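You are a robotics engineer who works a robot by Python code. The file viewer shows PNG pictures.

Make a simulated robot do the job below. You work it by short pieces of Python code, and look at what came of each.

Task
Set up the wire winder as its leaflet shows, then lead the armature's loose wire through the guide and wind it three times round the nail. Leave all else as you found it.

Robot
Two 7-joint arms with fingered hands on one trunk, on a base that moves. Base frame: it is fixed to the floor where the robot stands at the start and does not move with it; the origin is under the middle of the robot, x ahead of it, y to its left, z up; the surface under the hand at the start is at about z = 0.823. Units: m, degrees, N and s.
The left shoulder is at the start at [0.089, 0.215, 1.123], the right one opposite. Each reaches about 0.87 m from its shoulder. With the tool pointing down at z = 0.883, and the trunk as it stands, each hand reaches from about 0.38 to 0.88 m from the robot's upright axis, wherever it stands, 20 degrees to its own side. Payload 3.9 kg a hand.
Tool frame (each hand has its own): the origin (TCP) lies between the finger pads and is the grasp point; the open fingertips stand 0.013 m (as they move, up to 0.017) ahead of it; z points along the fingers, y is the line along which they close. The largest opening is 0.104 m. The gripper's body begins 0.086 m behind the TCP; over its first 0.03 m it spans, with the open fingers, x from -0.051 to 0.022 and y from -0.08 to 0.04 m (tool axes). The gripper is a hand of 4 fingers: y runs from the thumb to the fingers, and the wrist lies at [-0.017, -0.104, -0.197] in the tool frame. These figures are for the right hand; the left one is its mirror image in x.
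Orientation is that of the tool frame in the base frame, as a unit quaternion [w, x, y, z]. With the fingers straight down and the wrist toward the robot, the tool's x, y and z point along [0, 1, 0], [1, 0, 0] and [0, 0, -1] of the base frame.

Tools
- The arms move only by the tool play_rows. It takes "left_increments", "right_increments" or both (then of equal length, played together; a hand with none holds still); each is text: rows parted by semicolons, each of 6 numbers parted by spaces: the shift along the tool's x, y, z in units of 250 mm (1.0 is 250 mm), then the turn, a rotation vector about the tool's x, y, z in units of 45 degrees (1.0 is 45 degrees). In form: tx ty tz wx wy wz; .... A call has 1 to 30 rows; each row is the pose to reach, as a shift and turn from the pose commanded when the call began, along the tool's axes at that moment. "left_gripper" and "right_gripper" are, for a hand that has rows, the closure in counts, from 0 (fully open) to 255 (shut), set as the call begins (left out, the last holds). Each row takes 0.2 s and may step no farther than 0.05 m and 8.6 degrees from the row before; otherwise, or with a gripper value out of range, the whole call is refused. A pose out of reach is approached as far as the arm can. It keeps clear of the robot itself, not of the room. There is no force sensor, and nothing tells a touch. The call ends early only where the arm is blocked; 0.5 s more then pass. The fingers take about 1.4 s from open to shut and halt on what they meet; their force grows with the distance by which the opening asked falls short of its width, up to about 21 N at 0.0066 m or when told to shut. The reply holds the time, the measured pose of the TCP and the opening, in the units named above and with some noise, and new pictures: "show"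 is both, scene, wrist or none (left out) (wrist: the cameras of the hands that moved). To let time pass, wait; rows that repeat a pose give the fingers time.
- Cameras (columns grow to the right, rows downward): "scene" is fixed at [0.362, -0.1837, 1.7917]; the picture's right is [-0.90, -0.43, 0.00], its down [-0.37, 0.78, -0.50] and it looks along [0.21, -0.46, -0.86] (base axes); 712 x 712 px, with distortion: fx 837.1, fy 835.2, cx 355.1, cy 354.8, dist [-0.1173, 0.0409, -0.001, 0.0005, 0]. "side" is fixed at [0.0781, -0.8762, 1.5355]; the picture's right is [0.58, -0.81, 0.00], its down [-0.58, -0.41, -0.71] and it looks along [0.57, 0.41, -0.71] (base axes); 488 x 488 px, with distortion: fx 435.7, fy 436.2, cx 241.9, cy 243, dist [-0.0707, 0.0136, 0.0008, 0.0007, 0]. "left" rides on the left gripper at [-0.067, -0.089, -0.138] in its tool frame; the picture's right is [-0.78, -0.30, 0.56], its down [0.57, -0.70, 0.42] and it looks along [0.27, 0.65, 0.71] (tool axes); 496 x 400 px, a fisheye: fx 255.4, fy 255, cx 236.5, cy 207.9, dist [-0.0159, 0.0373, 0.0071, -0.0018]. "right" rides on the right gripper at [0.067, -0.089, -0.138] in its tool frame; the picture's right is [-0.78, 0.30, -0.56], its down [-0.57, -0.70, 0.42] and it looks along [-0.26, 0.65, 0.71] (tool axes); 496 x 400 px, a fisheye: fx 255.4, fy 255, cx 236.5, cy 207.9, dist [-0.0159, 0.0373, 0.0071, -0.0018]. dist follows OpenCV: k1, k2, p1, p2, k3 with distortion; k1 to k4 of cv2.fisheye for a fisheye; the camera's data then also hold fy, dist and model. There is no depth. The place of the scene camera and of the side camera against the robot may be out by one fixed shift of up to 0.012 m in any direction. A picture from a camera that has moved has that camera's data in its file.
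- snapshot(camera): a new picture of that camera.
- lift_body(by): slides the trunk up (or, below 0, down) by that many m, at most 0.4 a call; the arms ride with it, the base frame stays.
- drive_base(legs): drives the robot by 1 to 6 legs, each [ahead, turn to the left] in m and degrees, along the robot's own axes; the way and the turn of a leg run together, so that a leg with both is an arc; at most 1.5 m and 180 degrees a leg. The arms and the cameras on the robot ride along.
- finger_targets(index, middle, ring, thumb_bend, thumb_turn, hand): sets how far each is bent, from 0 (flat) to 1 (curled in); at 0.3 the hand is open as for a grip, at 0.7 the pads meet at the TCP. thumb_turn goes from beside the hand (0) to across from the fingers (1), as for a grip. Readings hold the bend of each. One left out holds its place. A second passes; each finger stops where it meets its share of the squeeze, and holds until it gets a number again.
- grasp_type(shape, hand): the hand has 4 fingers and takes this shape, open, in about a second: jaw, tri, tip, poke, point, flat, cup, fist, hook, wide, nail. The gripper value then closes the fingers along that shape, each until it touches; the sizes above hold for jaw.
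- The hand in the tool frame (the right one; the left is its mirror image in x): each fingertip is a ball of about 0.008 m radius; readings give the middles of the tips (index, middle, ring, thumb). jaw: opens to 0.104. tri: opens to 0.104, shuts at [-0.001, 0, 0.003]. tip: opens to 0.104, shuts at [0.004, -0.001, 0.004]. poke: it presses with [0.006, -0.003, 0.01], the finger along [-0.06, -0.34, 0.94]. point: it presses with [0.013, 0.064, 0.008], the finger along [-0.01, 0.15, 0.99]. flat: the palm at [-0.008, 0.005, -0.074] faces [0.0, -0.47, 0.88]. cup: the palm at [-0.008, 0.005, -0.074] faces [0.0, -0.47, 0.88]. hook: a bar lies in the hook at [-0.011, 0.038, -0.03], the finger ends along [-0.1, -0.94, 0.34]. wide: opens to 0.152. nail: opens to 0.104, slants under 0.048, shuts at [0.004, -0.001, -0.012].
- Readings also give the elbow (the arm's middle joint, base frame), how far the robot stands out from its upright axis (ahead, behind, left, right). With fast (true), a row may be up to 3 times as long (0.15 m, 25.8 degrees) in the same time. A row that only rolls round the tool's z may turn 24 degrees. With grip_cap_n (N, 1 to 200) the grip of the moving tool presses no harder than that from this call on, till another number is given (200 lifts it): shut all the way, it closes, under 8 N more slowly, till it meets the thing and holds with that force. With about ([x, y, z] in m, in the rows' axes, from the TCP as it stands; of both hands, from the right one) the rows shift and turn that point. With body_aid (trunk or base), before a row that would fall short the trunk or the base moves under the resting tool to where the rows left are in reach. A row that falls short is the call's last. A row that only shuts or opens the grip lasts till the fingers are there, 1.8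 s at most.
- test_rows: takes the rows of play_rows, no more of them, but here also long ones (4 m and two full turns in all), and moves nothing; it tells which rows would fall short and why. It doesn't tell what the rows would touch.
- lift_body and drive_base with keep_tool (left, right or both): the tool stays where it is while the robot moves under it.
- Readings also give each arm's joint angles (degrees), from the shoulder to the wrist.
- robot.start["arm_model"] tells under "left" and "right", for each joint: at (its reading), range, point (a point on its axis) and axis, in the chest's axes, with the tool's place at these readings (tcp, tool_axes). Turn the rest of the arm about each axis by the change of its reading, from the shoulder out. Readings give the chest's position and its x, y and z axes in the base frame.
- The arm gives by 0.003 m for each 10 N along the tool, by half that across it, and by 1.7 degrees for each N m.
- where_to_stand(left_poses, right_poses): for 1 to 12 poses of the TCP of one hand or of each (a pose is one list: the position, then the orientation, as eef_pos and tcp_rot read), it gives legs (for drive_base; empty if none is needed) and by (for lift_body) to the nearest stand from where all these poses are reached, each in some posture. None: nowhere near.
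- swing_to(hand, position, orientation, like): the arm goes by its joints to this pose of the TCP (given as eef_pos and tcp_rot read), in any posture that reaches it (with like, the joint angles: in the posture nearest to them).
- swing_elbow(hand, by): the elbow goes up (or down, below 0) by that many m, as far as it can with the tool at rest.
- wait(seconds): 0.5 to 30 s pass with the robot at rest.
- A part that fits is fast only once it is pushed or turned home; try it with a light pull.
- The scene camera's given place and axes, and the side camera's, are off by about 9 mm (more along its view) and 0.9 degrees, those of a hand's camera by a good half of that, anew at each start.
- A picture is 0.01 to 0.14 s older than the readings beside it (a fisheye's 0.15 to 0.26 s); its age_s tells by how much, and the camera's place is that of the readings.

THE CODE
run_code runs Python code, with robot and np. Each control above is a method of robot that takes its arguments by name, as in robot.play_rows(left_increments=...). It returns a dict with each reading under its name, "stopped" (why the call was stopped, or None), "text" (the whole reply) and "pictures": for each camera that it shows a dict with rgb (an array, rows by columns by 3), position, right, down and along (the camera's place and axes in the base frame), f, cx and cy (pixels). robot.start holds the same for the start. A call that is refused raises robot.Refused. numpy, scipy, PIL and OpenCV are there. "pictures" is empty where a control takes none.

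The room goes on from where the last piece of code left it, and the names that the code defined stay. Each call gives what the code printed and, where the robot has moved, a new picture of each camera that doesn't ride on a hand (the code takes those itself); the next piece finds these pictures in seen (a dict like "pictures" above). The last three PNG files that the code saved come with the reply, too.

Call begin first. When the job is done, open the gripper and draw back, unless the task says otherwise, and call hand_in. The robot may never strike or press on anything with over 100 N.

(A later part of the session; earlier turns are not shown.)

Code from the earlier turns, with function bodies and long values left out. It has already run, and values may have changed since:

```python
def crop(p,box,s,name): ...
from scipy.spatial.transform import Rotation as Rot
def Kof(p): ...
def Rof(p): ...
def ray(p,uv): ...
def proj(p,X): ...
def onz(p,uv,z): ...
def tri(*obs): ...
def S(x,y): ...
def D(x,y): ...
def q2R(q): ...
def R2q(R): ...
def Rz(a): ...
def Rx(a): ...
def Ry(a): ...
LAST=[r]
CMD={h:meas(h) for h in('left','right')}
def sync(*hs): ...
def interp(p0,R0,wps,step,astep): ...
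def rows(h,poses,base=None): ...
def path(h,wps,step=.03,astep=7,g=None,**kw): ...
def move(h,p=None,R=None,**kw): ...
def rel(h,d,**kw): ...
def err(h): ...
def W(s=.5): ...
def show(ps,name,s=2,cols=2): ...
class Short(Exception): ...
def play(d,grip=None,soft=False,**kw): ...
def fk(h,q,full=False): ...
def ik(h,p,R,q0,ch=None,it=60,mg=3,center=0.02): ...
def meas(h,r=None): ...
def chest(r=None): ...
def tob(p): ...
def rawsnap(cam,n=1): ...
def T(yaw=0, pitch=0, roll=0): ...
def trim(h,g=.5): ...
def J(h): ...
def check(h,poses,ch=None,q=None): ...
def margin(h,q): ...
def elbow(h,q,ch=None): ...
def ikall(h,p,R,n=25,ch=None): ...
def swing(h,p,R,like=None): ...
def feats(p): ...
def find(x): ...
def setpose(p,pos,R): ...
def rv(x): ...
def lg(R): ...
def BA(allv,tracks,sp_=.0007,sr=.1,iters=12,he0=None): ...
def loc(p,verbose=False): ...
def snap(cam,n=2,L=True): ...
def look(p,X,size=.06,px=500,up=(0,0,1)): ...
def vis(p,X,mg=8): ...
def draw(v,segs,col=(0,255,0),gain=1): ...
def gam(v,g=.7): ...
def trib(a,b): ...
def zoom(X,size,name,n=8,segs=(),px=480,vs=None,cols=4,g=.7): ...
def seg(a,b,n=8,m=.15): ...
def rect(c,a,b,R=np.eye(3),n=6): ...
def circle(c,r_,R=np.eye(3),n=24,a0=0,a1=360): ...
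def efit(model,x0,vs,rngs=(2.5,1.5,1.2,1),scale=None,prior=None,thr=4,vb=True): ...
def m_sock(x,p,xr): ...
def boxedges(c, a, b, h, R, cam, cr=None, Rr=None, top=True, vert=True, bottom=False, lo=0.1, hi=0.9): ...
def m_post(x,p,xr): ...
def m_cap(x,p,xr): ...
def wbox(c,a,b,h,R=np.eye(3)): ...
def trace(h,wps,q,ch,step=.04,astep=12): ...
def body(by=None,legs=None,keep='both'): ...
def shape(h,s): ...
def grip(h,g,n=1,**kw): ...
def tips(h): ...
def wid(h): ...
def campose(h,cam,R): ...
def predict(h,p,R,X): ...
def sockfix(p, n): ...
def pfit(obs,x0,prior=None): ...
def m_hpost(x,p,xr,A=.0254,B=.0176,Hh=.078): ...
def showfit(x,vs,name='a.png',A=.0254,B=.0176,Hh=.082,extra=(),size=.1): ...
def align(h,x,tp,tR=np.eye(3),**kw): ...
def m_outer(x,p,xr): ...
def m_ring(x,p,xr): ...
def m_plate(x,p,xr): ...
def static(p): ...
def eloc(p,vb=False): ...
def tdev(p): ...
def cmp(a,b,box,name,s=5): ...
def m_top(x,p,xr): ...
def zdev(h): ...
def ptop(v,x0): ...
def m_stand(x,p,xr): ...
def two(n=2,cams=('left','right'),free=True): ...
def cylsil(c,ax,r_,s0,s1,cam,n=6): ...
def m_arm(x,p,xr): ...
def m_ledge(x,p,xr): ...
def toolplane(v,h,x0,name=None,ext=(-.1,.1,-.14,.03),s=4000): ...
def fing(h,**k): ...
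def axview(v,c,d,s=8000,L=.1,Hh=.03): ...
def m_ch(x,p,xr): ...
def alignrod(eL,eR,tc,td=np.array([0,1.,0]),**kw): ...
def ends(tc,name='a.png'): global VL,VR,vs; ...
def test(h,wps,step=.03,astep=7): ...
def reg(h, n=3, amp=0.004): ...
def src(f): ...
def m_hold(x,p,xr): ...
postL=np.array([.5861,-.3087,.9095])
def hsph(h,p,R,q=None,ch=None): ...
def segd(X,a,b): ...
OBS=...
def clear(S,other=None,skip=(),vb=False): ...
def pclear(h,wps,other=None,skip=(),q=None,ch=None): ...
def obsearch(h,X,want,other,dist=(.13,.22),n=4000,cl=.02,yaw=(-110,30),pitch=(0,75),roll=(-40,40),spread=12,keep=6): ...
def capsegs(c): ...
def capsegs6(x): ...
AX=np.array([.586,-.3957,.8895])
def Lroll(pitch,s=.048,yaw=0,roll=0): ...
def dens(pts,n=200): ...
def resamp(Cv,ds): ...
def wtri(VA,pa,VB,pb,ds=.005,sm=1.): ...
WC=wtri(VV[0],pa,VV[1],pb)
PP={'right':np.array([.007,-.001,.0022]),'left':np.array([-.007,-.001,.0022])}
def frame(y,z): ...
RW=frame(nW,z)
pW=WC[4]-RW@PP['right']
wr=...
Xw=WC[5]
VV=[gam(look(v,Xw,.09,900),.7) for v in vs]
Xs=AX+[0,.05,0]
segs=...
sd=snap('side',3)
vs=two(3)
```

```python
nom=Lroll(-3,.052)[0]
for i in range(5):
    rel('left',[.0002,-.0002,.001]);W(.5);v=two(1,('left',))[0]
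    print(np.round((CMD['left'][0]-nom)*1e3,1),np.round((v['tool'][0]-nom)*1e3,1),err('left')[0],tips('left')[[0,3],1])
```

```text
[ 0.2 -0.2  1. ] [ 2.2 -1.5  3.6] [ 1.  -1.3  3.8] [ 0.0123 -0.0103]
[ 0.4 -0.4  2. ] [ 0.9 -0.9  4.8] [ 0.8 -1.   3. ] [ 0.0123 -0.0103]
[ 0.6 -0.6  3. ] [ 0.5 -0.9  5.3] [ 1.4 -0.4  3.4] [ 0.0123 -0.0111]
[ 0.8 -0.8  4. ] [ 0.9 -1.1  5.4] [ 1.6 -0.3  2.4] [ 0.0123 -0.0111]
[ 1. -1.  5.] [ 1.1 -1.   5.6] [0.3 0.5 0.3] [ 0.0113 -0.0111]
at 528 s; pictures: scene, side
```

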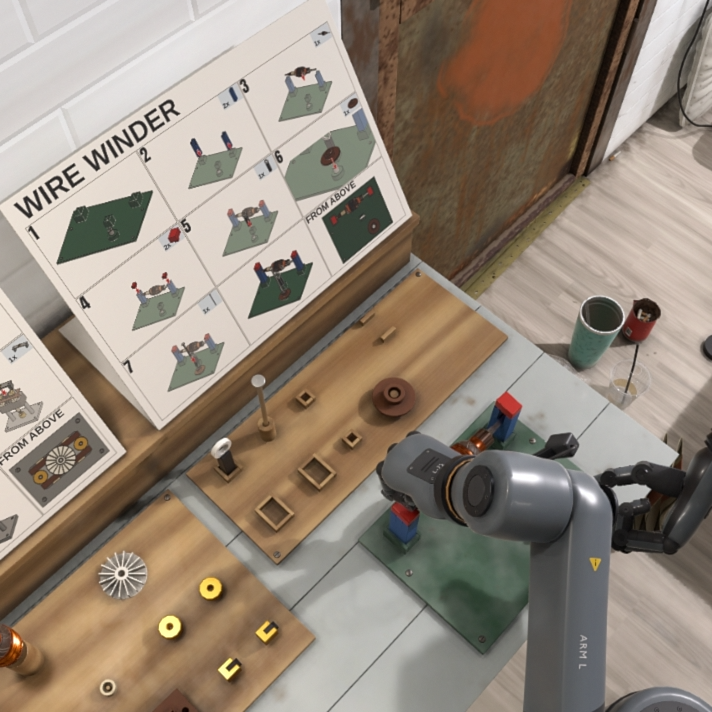

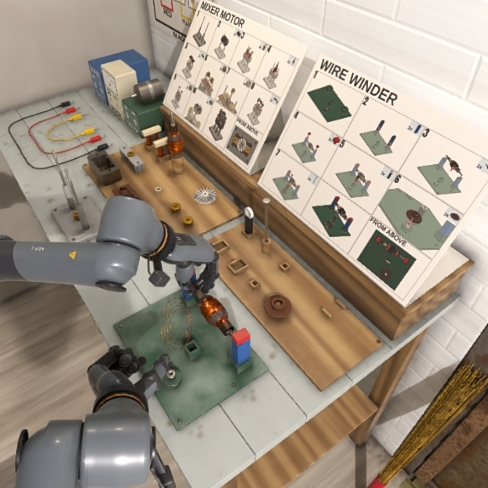

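```python
path('right',[(pW-RW[:,2]*.05+[0,0,.02],RW),(np.array([.47,-.51,.965]),wr[0][1])],step=.015);W(2)
vs=two(4);print(tdev(vs[0]),tdev(vs[1]))
Xw=np.array([.49,-.43,.93])
VV=[gam(look(v,Xw,.11,990),.7) for v in vs]
show(VV,'a.png',1,2)
```

```text
(array([-0.6, -0. ,  1. ]), array([ 0.08, -0.01, -0.08])) (array([-0.3,  0.1,  0.4]), array([-0.09, -0.26,  0.2 ]))
at 532 s; pictures: scene, side, a.png
```

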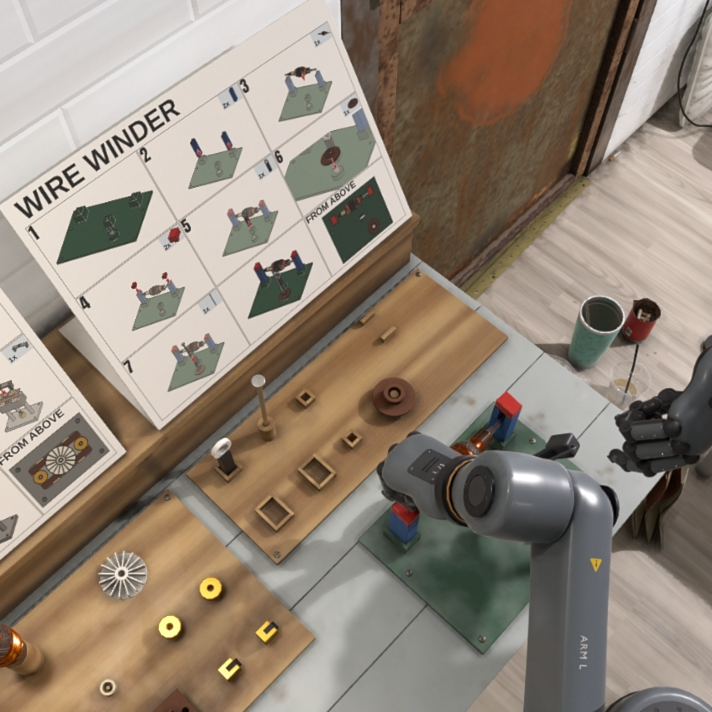

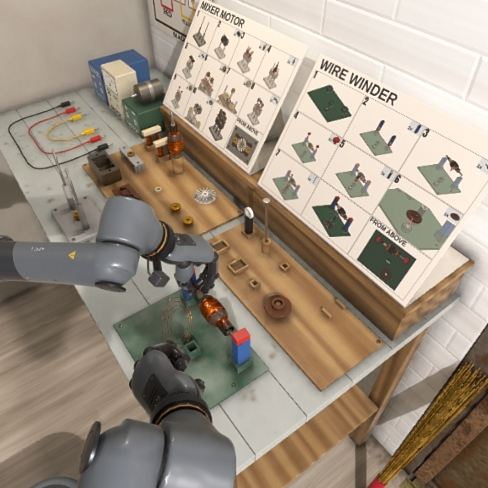

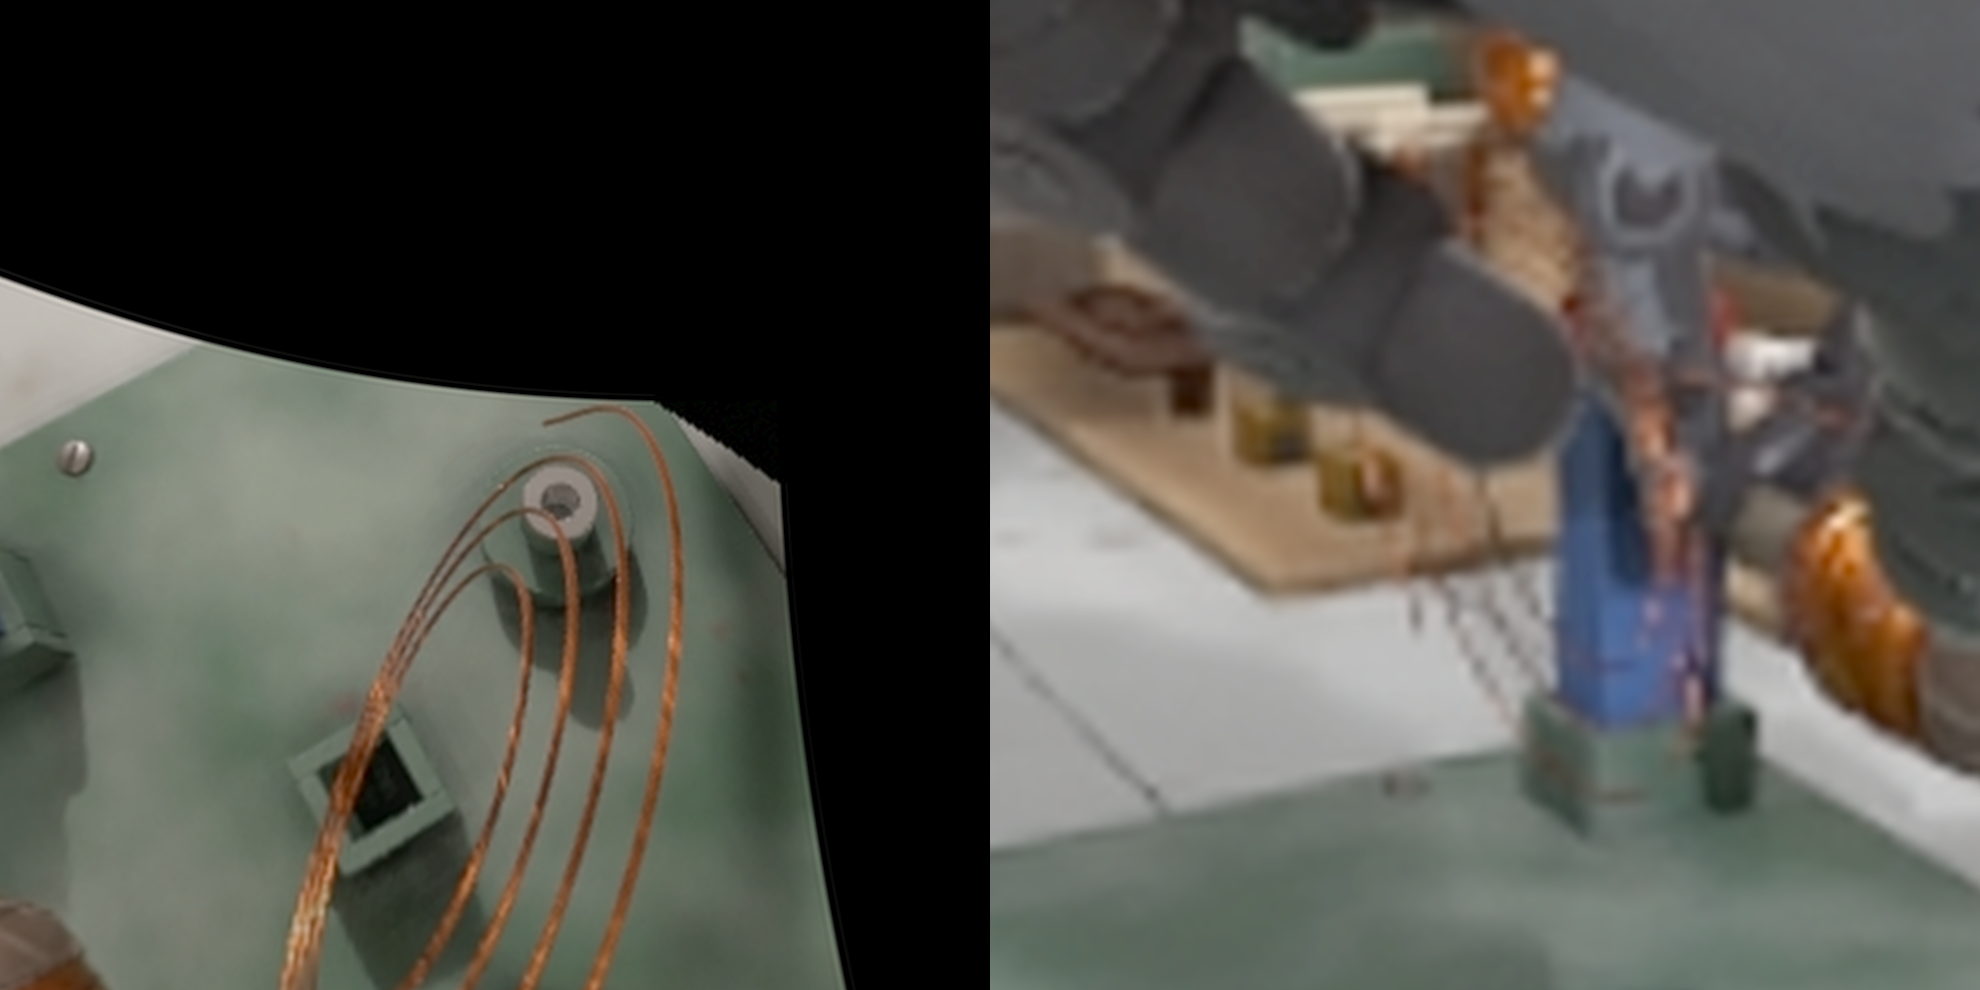

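```python
path('right',[(np.array([.55,-.525,.985]),T(80,20,-12))],step=.02);W(1.5)
vs=two(4);print(tdev(vs[0]),tdev(vs[1]))
VV=[gam(look(v,Xw,.11,990),.7) for v in vs]
show(VV,'a.png',1,2)
```

```text
(array([-0.7, -0. ,  1. ]), array([ 0.06, -0.02, -0.05])) (array([-0.5, -0.6,  0.2]), array([-0.05, -0.12,  0.18]))
at 536 s; pictures: scene, side, a.png
```

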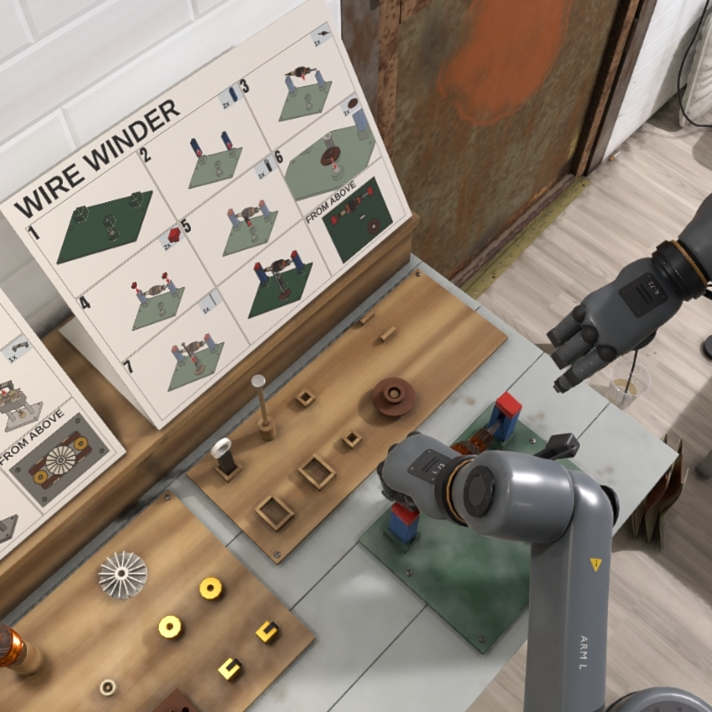

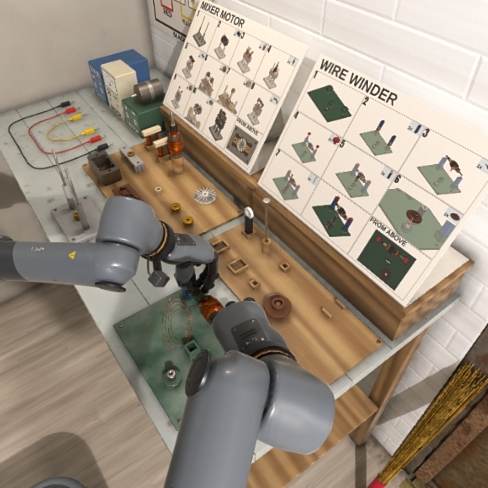

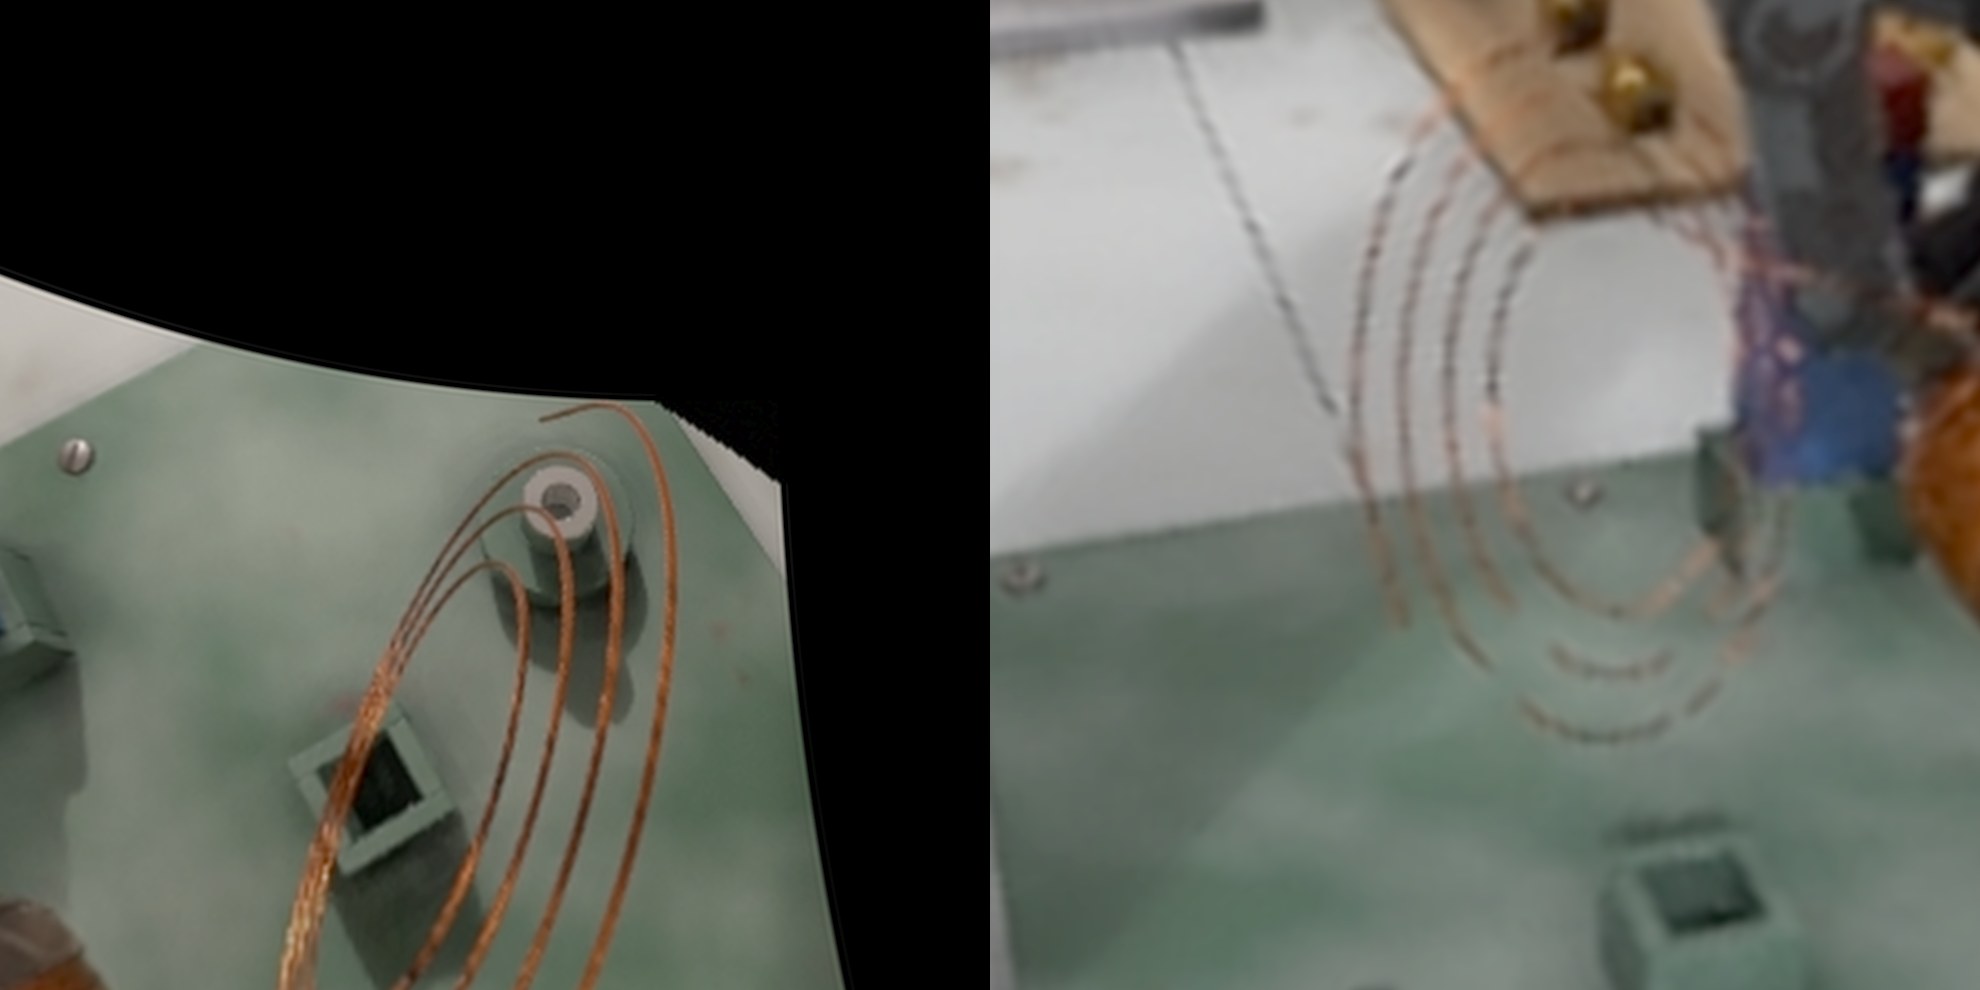

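```python
pa=[(541,419),(575,410),(603,404),(630,416),(655,462),(668,540),(670,620),(664,700),(650,790),(628,880),(592,985)]
pb=[(413,628),(393,555),(372,480),(366,400),(371,320),(386,240),(410,175),(450,105),(490,70)]
WC=wtri(VV[0],pa,VV[1],pb);print(np.round(WC,4))
u_,s_,vt=np.linalg.svd(WC-WC.mean(0));nW=vt[2]*np.sign(vt[2][1])
k=4;tW=WC[k+1]-WC[k-1];tW/=np.linalg.norm(tW);rad=np.cross(nW,tW);rad*=np.sign(rad[0]);print(nW,tW,rad)
SL=hsph('left',*CMD['left'],J('left'))
for a in (0,10,20):
  for tw in (0,-15):
    z=rad*np.cos(np.radians(a))-tW*np.sin(np.radians(a));y=rv(tW*np.radians(tw))@nW;z=rv(tW*np.radians(tw))@z
    R=frame(y,z);p=WC[k]-R@PP['right']
    print(a,tw,np.round(R[:,2],2),np.round(R[:,1],2),pclear('right',[(p-R[:,2]*.05,R),(p,R)],SL,skip=('coil',)))
```

```text
rms mm 0.06 end gap 0.1
[[ 0.4786 -0.4379  0.9195]
 [ 0.4777 -0.4361  0.9241]
 [ 0.4768 -0.4344  0.9287]
 [ 0.4761 -0.4326  0.9333]
 [ 0.4759 -0.4306  0.9379]
 [ 0.4762 -0.4283  0.9423]
 [ 0.477  -0.4257  0.9465]
 [ 0.4782 -0.4227  0.9503]
 [ 0.4799 -0.4195  0.9537]
 [ 0.4819 -0.4161  0.9567]
 [ 0.4843 -0.4125  0.9593]
 [ 0.4869 -0.4089  0.9615]
 [ 0.4898 -0.4052  0.9633]
 [ 0.493  -0.4016  0.9646]]
[-0.6382  0.689  -0.3435] [0.0017 0.4312 0.9023] [ 0.7698  0.5752 -0.2763]
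0 0 [ 0.77  0.58 -0.28] [-0.64  0.69 -0.34] (np.float64(0.017), 'other', 'margin', 8, 'err', np.float64(0.0), array([  12.,   53.,  -36.,  128.,   81.,  -38., -132.]))
0 -15 [ 0.91  0.38 -0.18] [-0.42  0.81 -0.4 ] (np.float64(0.013), 'other', 'margin', 6, 'err', np.float64(0.0), array([ 19.,  61., -61., 127.,  12., -14., -69.]))
10 0 [ 0.76  0.49 -0.43] [-0.64  0.69 -0.34] (np.float64(0.012), 'other', 'margin', 6, 'err', np.float64(0.0), array([  18.,   55.,  -41.,  129.,   71.,  -43., -113.]))
10 -15 [ 0.9   0.29 -0.33] [-0.42  0.81 -0.4 ] (np.float64(0.008), 'other', 'margin', 3, 'err', np.float64(0.0), array([ 23.,  60., -60., 131.,  23., -27., -69.]))
20 0 [ 0.73  0.39 -0.57] [-0.64  0.69 -0.34] (np.float64(0.007), 'other', 'margin', 5, 'err', np.float64(0.0), array([ 24.,  53., -43., 129.,  67., -51., -99.]))
20 -15 [ 0.86  0.2  -0.48] [-0.42  0.81 -0.4 ] (np.float64(0.003), 'other', 'margin', 3, 'err', np.float64(0.0), array([  7.,  33., -37., 132.,  34., -61., -94.]))
at 536 s; pictures: none, as the robot has not moved
```

```python
RW=frame(nW,rad);pW=WC[4]-RW@PP['right']
Rm=Rot.from_matrix([CMD['right'][1],RW]).mean().as_matrix()
wr=[(np.array([.475,-.52,.965]),Rm),(pW-RW[:,2]*.05,RW),(pW-RW[:,2]*.02,RW)]
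print(pclear('right',wr,SL,skip=('coil',)))
path('right',wr,step=.015)
move('right',pW,RW,step=.005);W(1)
vs=two(3);print(tdev(vs[0]),tdev(vs[1]))
Xw=WC[4]
VV=[gam(look(v,Xw,.08,800),.7) for v in vs]
ppw=vs[1]['tool'][0]+vs[1]['tool'][1]@PP['right']
show([draw(V,[WC,[ppw]]) for V in VV],'a.png',1,2)
```

```text
(np.float64(0.036), 'other', 'margin', 8, 'err', np.float64(0.0), array([   7.,   53.,  -31.,  131.,   81.,  -41., -134.]))
(array([-0.6,  0. ,  0.7]), array([ 0.07, -0.02, -0.09])) (array([-0.7, -0.3, -0.2]), array([ 0.23, -0.05,  0.25]))
at 541 s; pictures: scene, side, a.png
```

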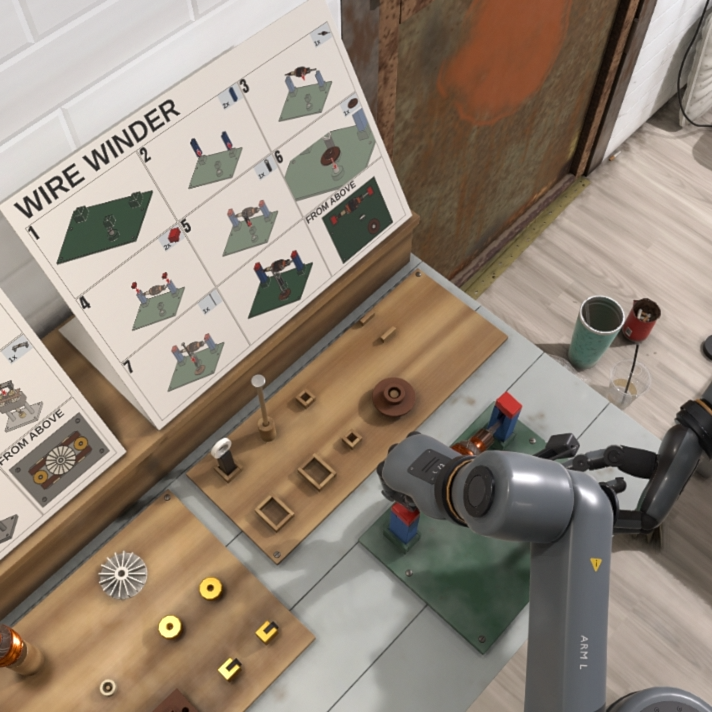

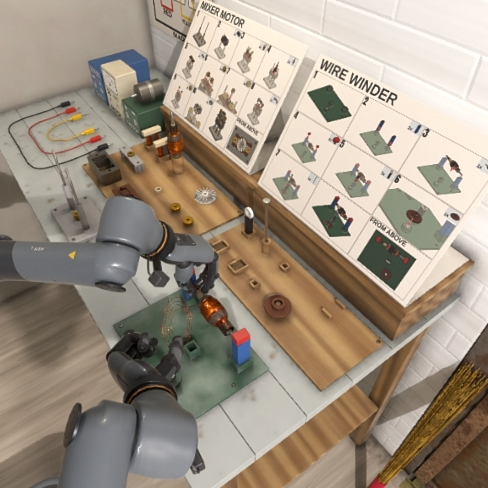

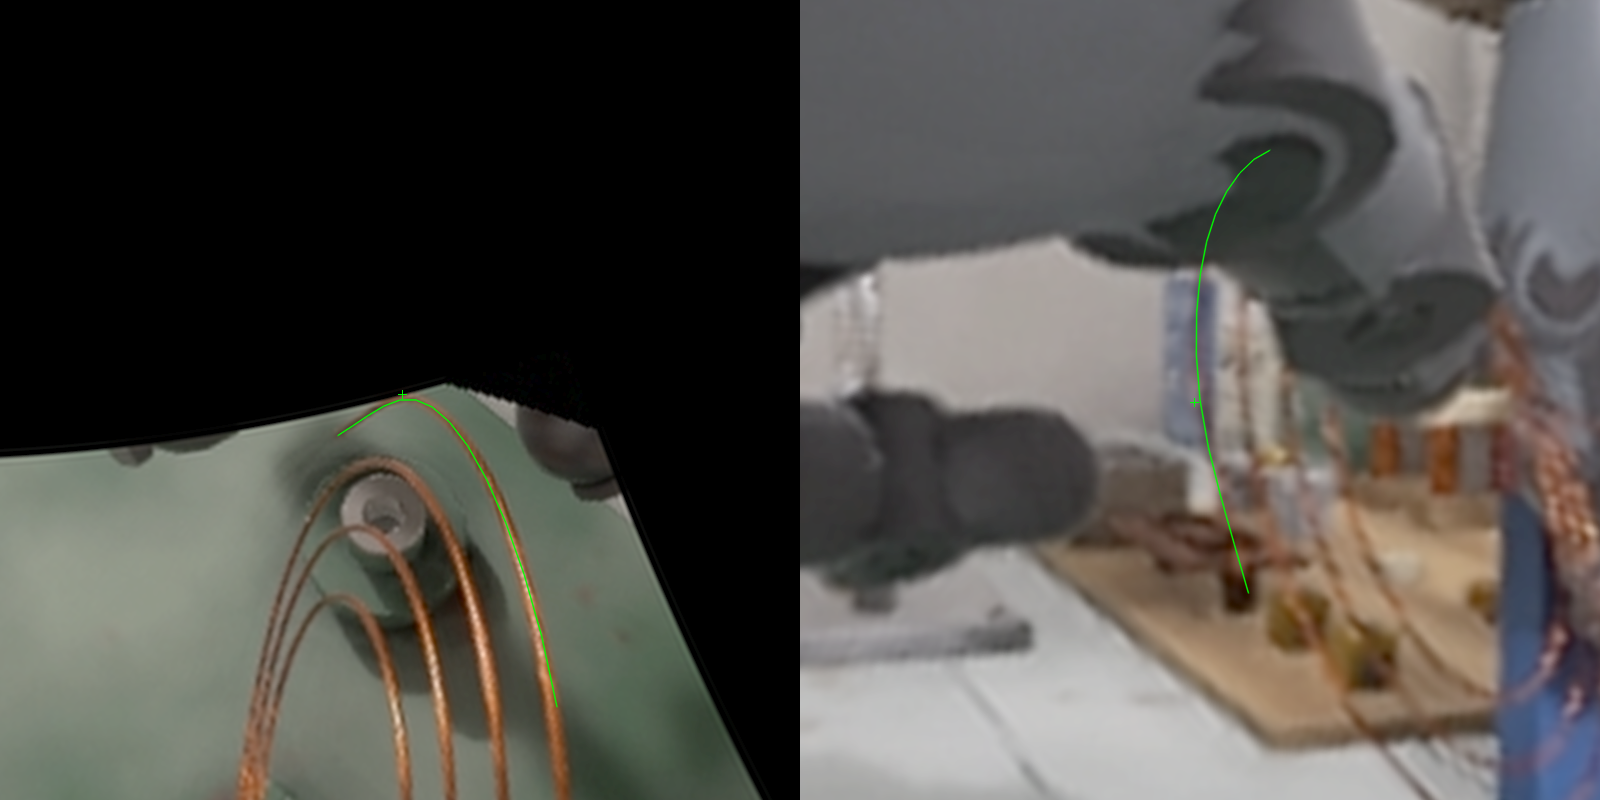

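```python
def pinch(h,b,tt=.945):
    fing(h,thumb_turn=tt,index=b,thumb_bend=b);t=tips(h);print('pinch',b,t[0].round(4),t[3].round(4),LAST[0][h+'_bend'])
for b in (.66,.70,.75): pinch('right',b)
W(.5)
v0=two(2)
rel('right',-nW*.025-rad*.015,step=.008);W(1)
vs=two(3)
t=tips('right');print(t[0],t[3])
show([gam(look(v,Xw,.12,640),.7) for v in v0+vs],'a.png',1.2,2)
```

```text
pinch 0.66 [0.0083 0.013  0.0034] [ 0.0076 -0.0148  0.0031] [0.67, 0.93, 0.95, 0.65, 0.96]
pinch 0.7 [0.0065 0.0074 0.0031] [ 0.0073 -0.0099  0.0027] [0.7, 0.93, 0.95, 0.69, 0.98]
pinch 0.75 [0.0073 0.0065 0.0035] [ 0.0081 -0.0045  0.003 ] [0.71, 0.93, 0.95, 0.72, 0.97]
[0.0073 0.0059 0.0018] [ 0.0081 -0.0045  0.003 ]
at 548 s; pictures: scene, side, a.png
```

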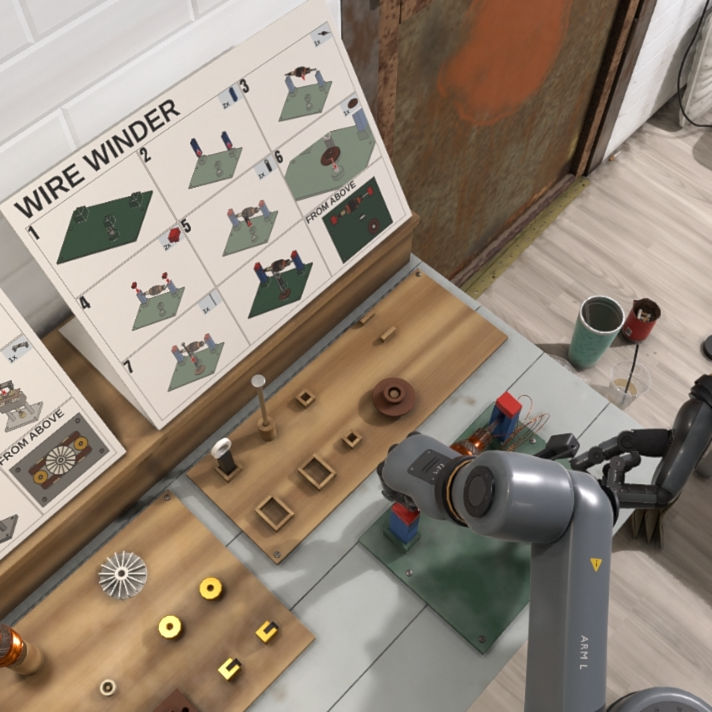

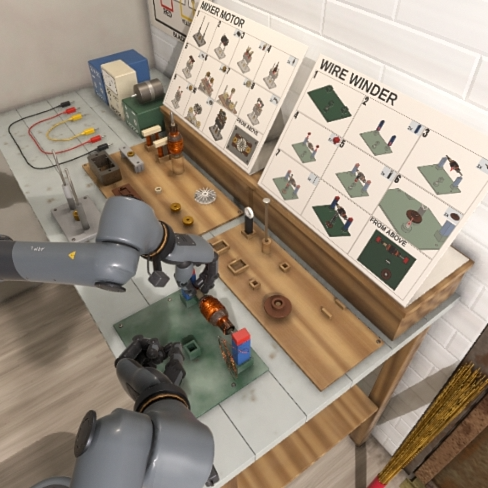

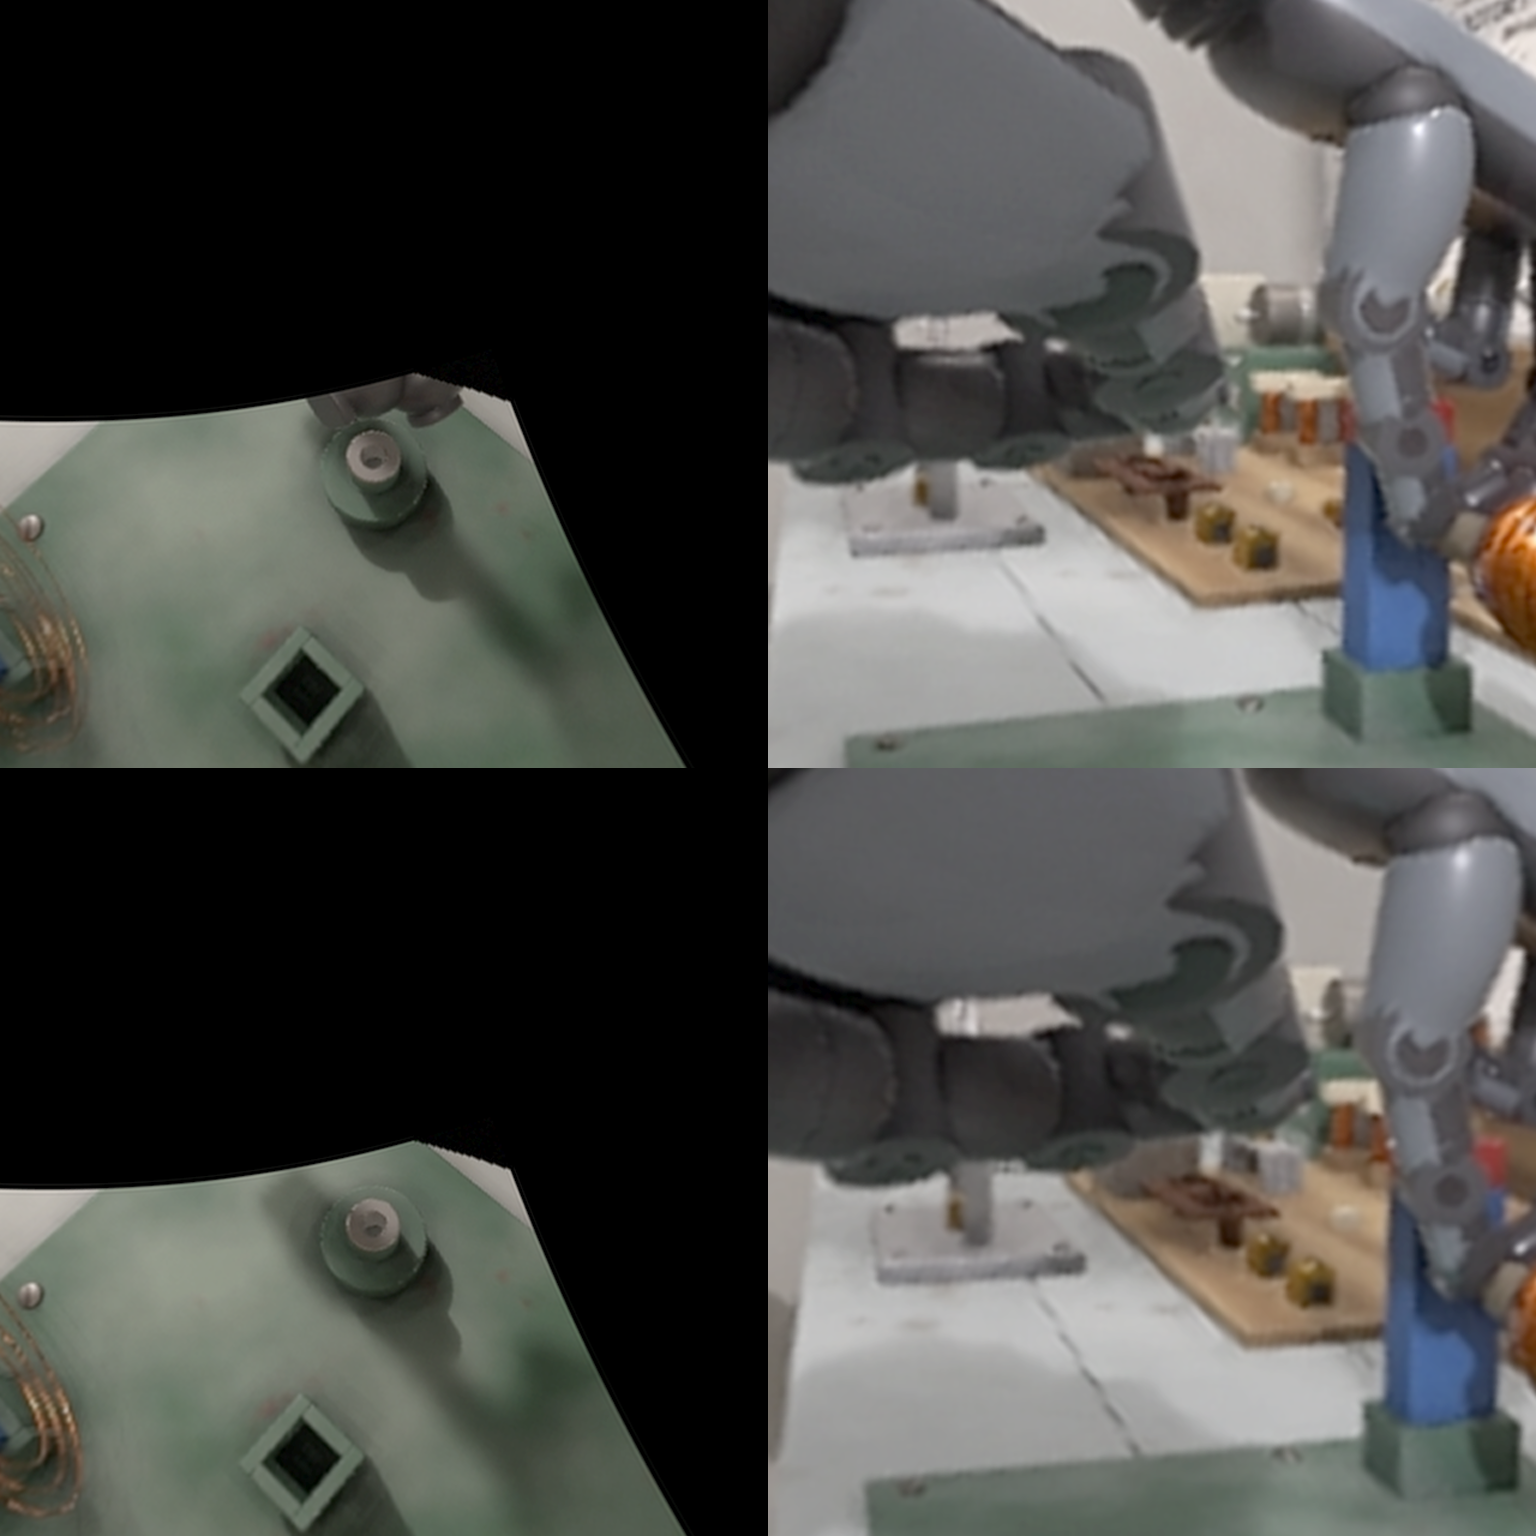

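```python
W(2)
vs=two(3)
show([gam(v) for v in vs],'b.png',2,2)
sc=snap('scene',3);sd=snap('side',3)
Xw=np.array([.57,-.46,.89])
show([gam(look(v,Xw,.18,640),.7) for v in (vs[0],sc,sd)],'a.png',1,3)
```

```text
at 550 s; pictures: scene, side, b.png, a.png
```

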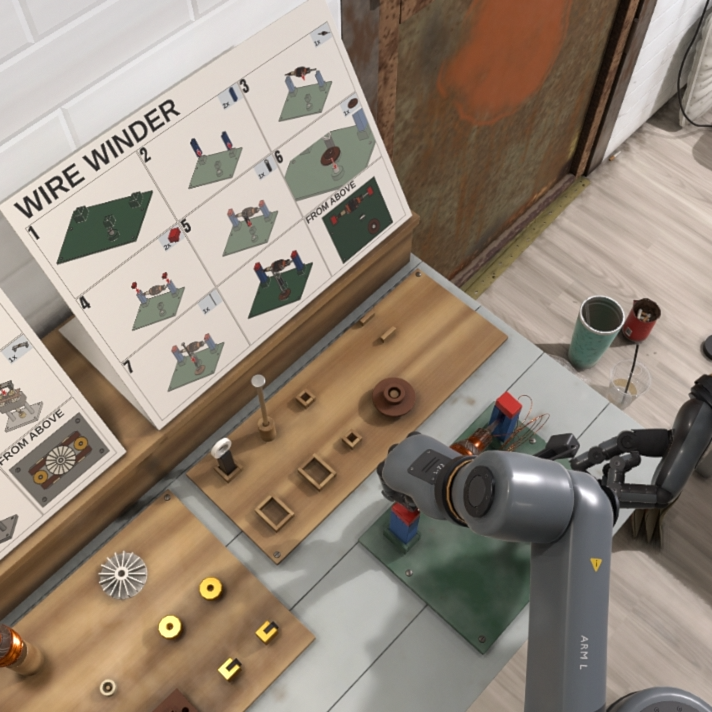

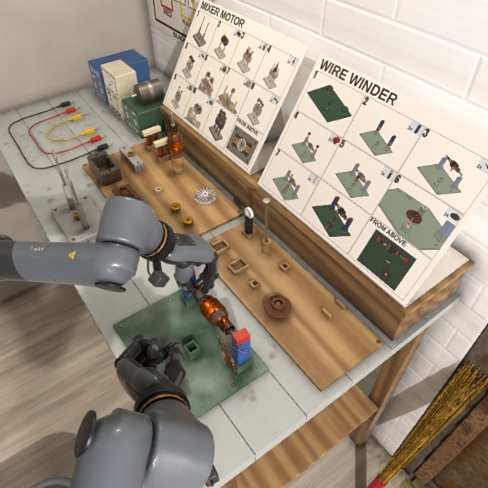

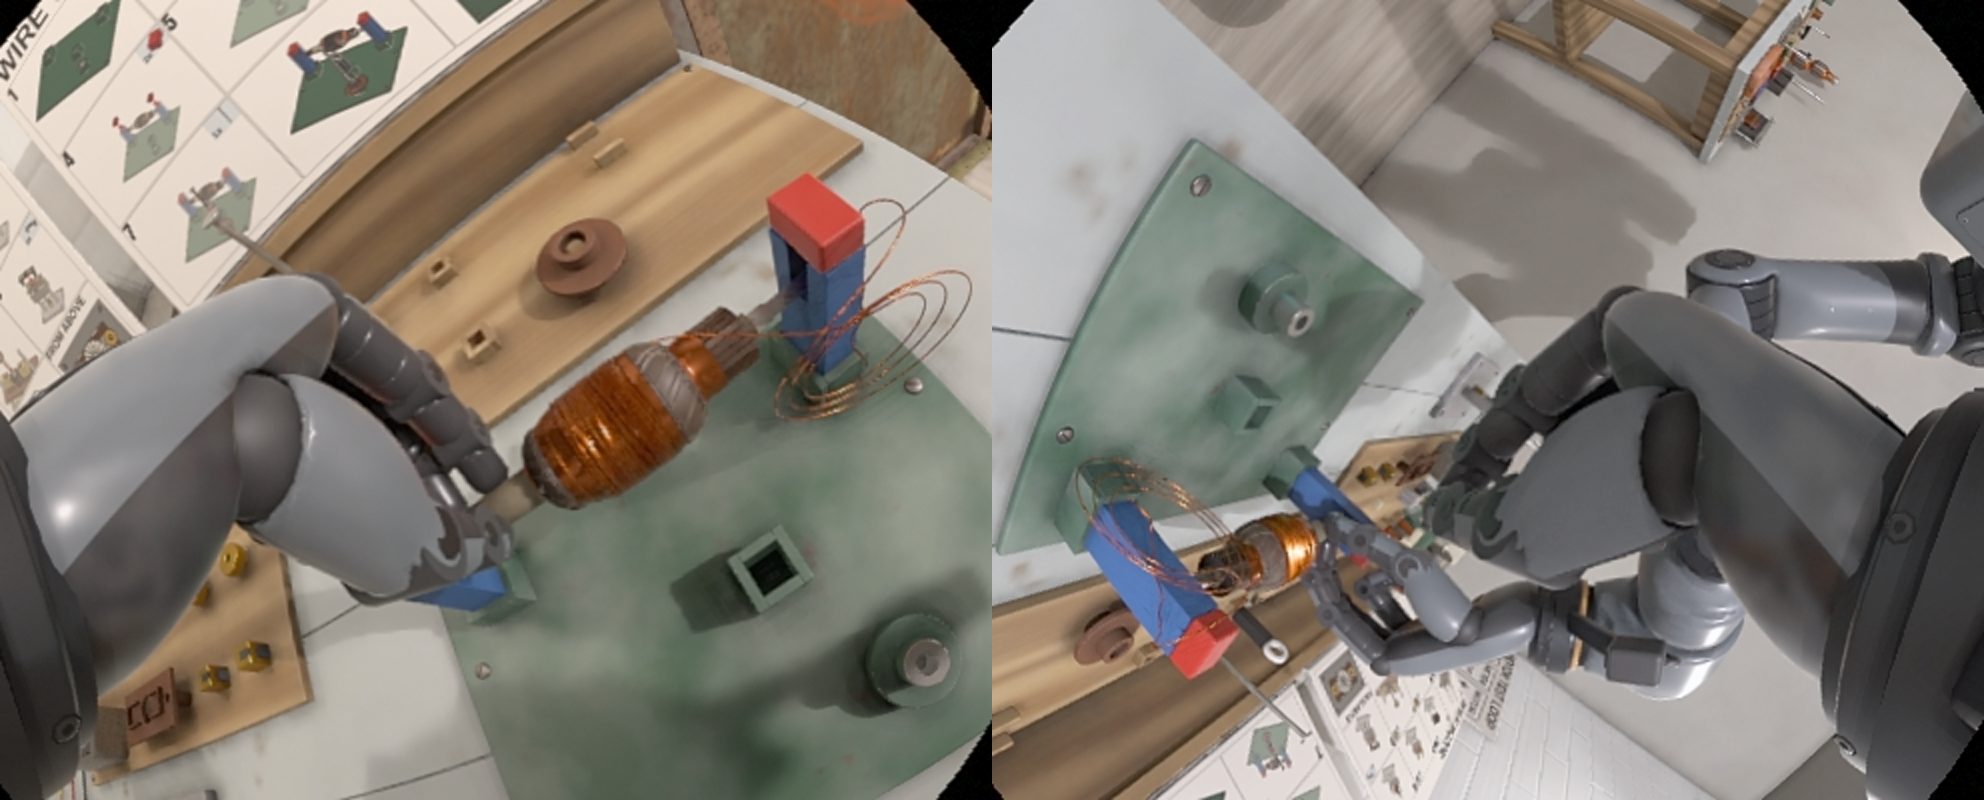

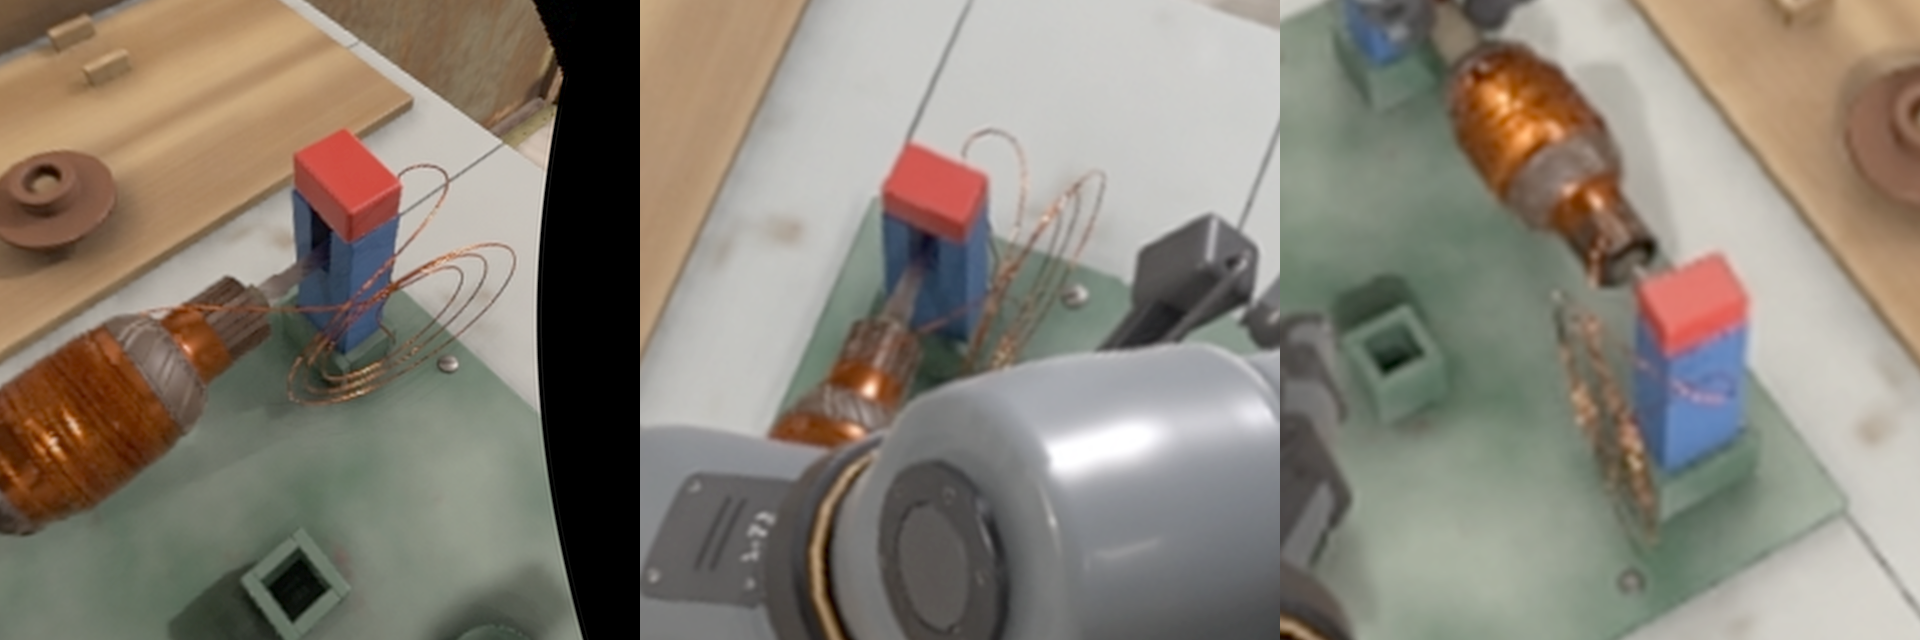

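```python
pinch('right',.6)
OBS['coil']=([.56,-.46,.87],[.57,-.51,.88],.045)
SL=hsph('left',*CMD['left'],J('left'))
Xw=np.array([.58,-.5,.885])
res=obsearch('right',Xw,[-.55,-.75,.35],SL,dist=(.12,.2),n=10000,yaw=(0,100),pitch=(-10,60),roll=(-50,20),spread=15)
```

```text
pinch 0.6 [0.0088 0.0203 0.0041] [ 0.0072 -0.0233  0.0041] [0.6, 0.93, 0.95, 0.61, 0.96]
0 [ 78.  45. -37.] [ 0.675 -0.511  0.943] [ 78. 206.] 0.122 [-0.53 -0.77  0.35] 0.034 coil [ 22.  29. -15.  86. 106. -34. -95.] 52
1 [ 85.  44. -41.] [ 0.663 -0.495  0.947] [ 91. 231.] 0.12 [-0.57 -0.74  0.35] 0.026 coil [ 22.  27. -14.  86. 106. -38. -99.] 50
2 [ 72.  38. -32.] [ 0.672 -0.515  0.916] [119. 187.] 0.121 [-0.59 -0.74  0.31] 0.02 coil [ 24.  36. -26.  88.  99. -25. -82.] 56
3 [ 84.  45. -36.] [ 0.669 -0.492  0.945] [ 83. 231.] 0.12 [-0.5  -0.78  0.39] 0.03 coil [ 25.  27. -13.  81. 108. -43. -98.] 50
4 [41. 52. -0.] [ 0.686 -0.543  0.905] [ 70. 202.] 0.122 [-0.54 -0.8   0.28] 0.035 coil [ 21.  27. -12.  78. 111. -30. -81.] 50
5 [ 47.  48. -14.] [ 0.685 -0.555  0.92 ] [ 55. 190.] 0.126 [-0.56 -0.75  0.36] 0.041 coil [ 22.  38. -24.  87. 106. -13. -73.] 57
at 551 s; pictures: scene, side
```

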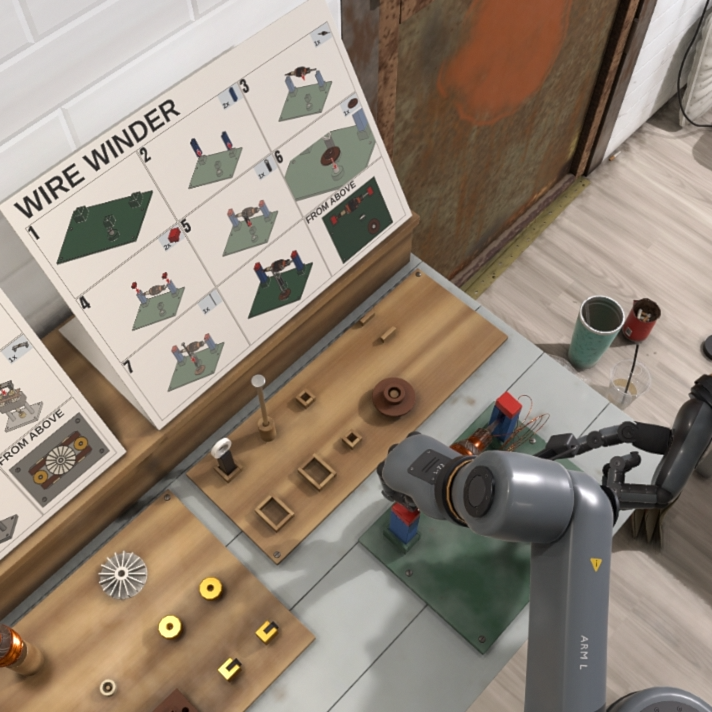

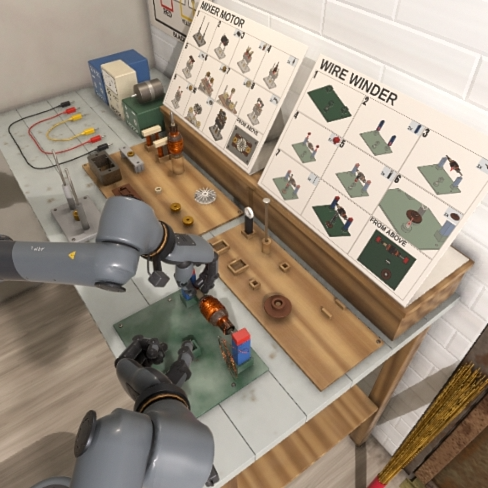

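```python
pr,Rr_=res[0][0]+[-.005,-.02,.005],res[0][1]
wr=[(np.array([.48,-.55,.985]),T(70,40,-35)),(np.array([.6,-.57,.985]),Rr_),(pr,Rr_)]
print(pclear('right',wr,SL))
path('right',wr,step=.02);W(1)
vs=two(4);print(tdev(vs[1]))
Xw=np.array([.575,-.48,.885])
VV=[gam(look(v,Xw,.15,990),.7) for v in vs]
show(VV,'a.png',1,2)
```

```text
(np.float64(0.04), 'other', 'margin', 8, 'err', np.float64(0.0), array([ 19.,  18.,  -1.,  87.,  92., -46., -93.]))
(array([0.7, 0.7, 0.8]), array([-0.07, -0.19,  0.01]))
at 558 s; pictures: scene, side, a.png
```

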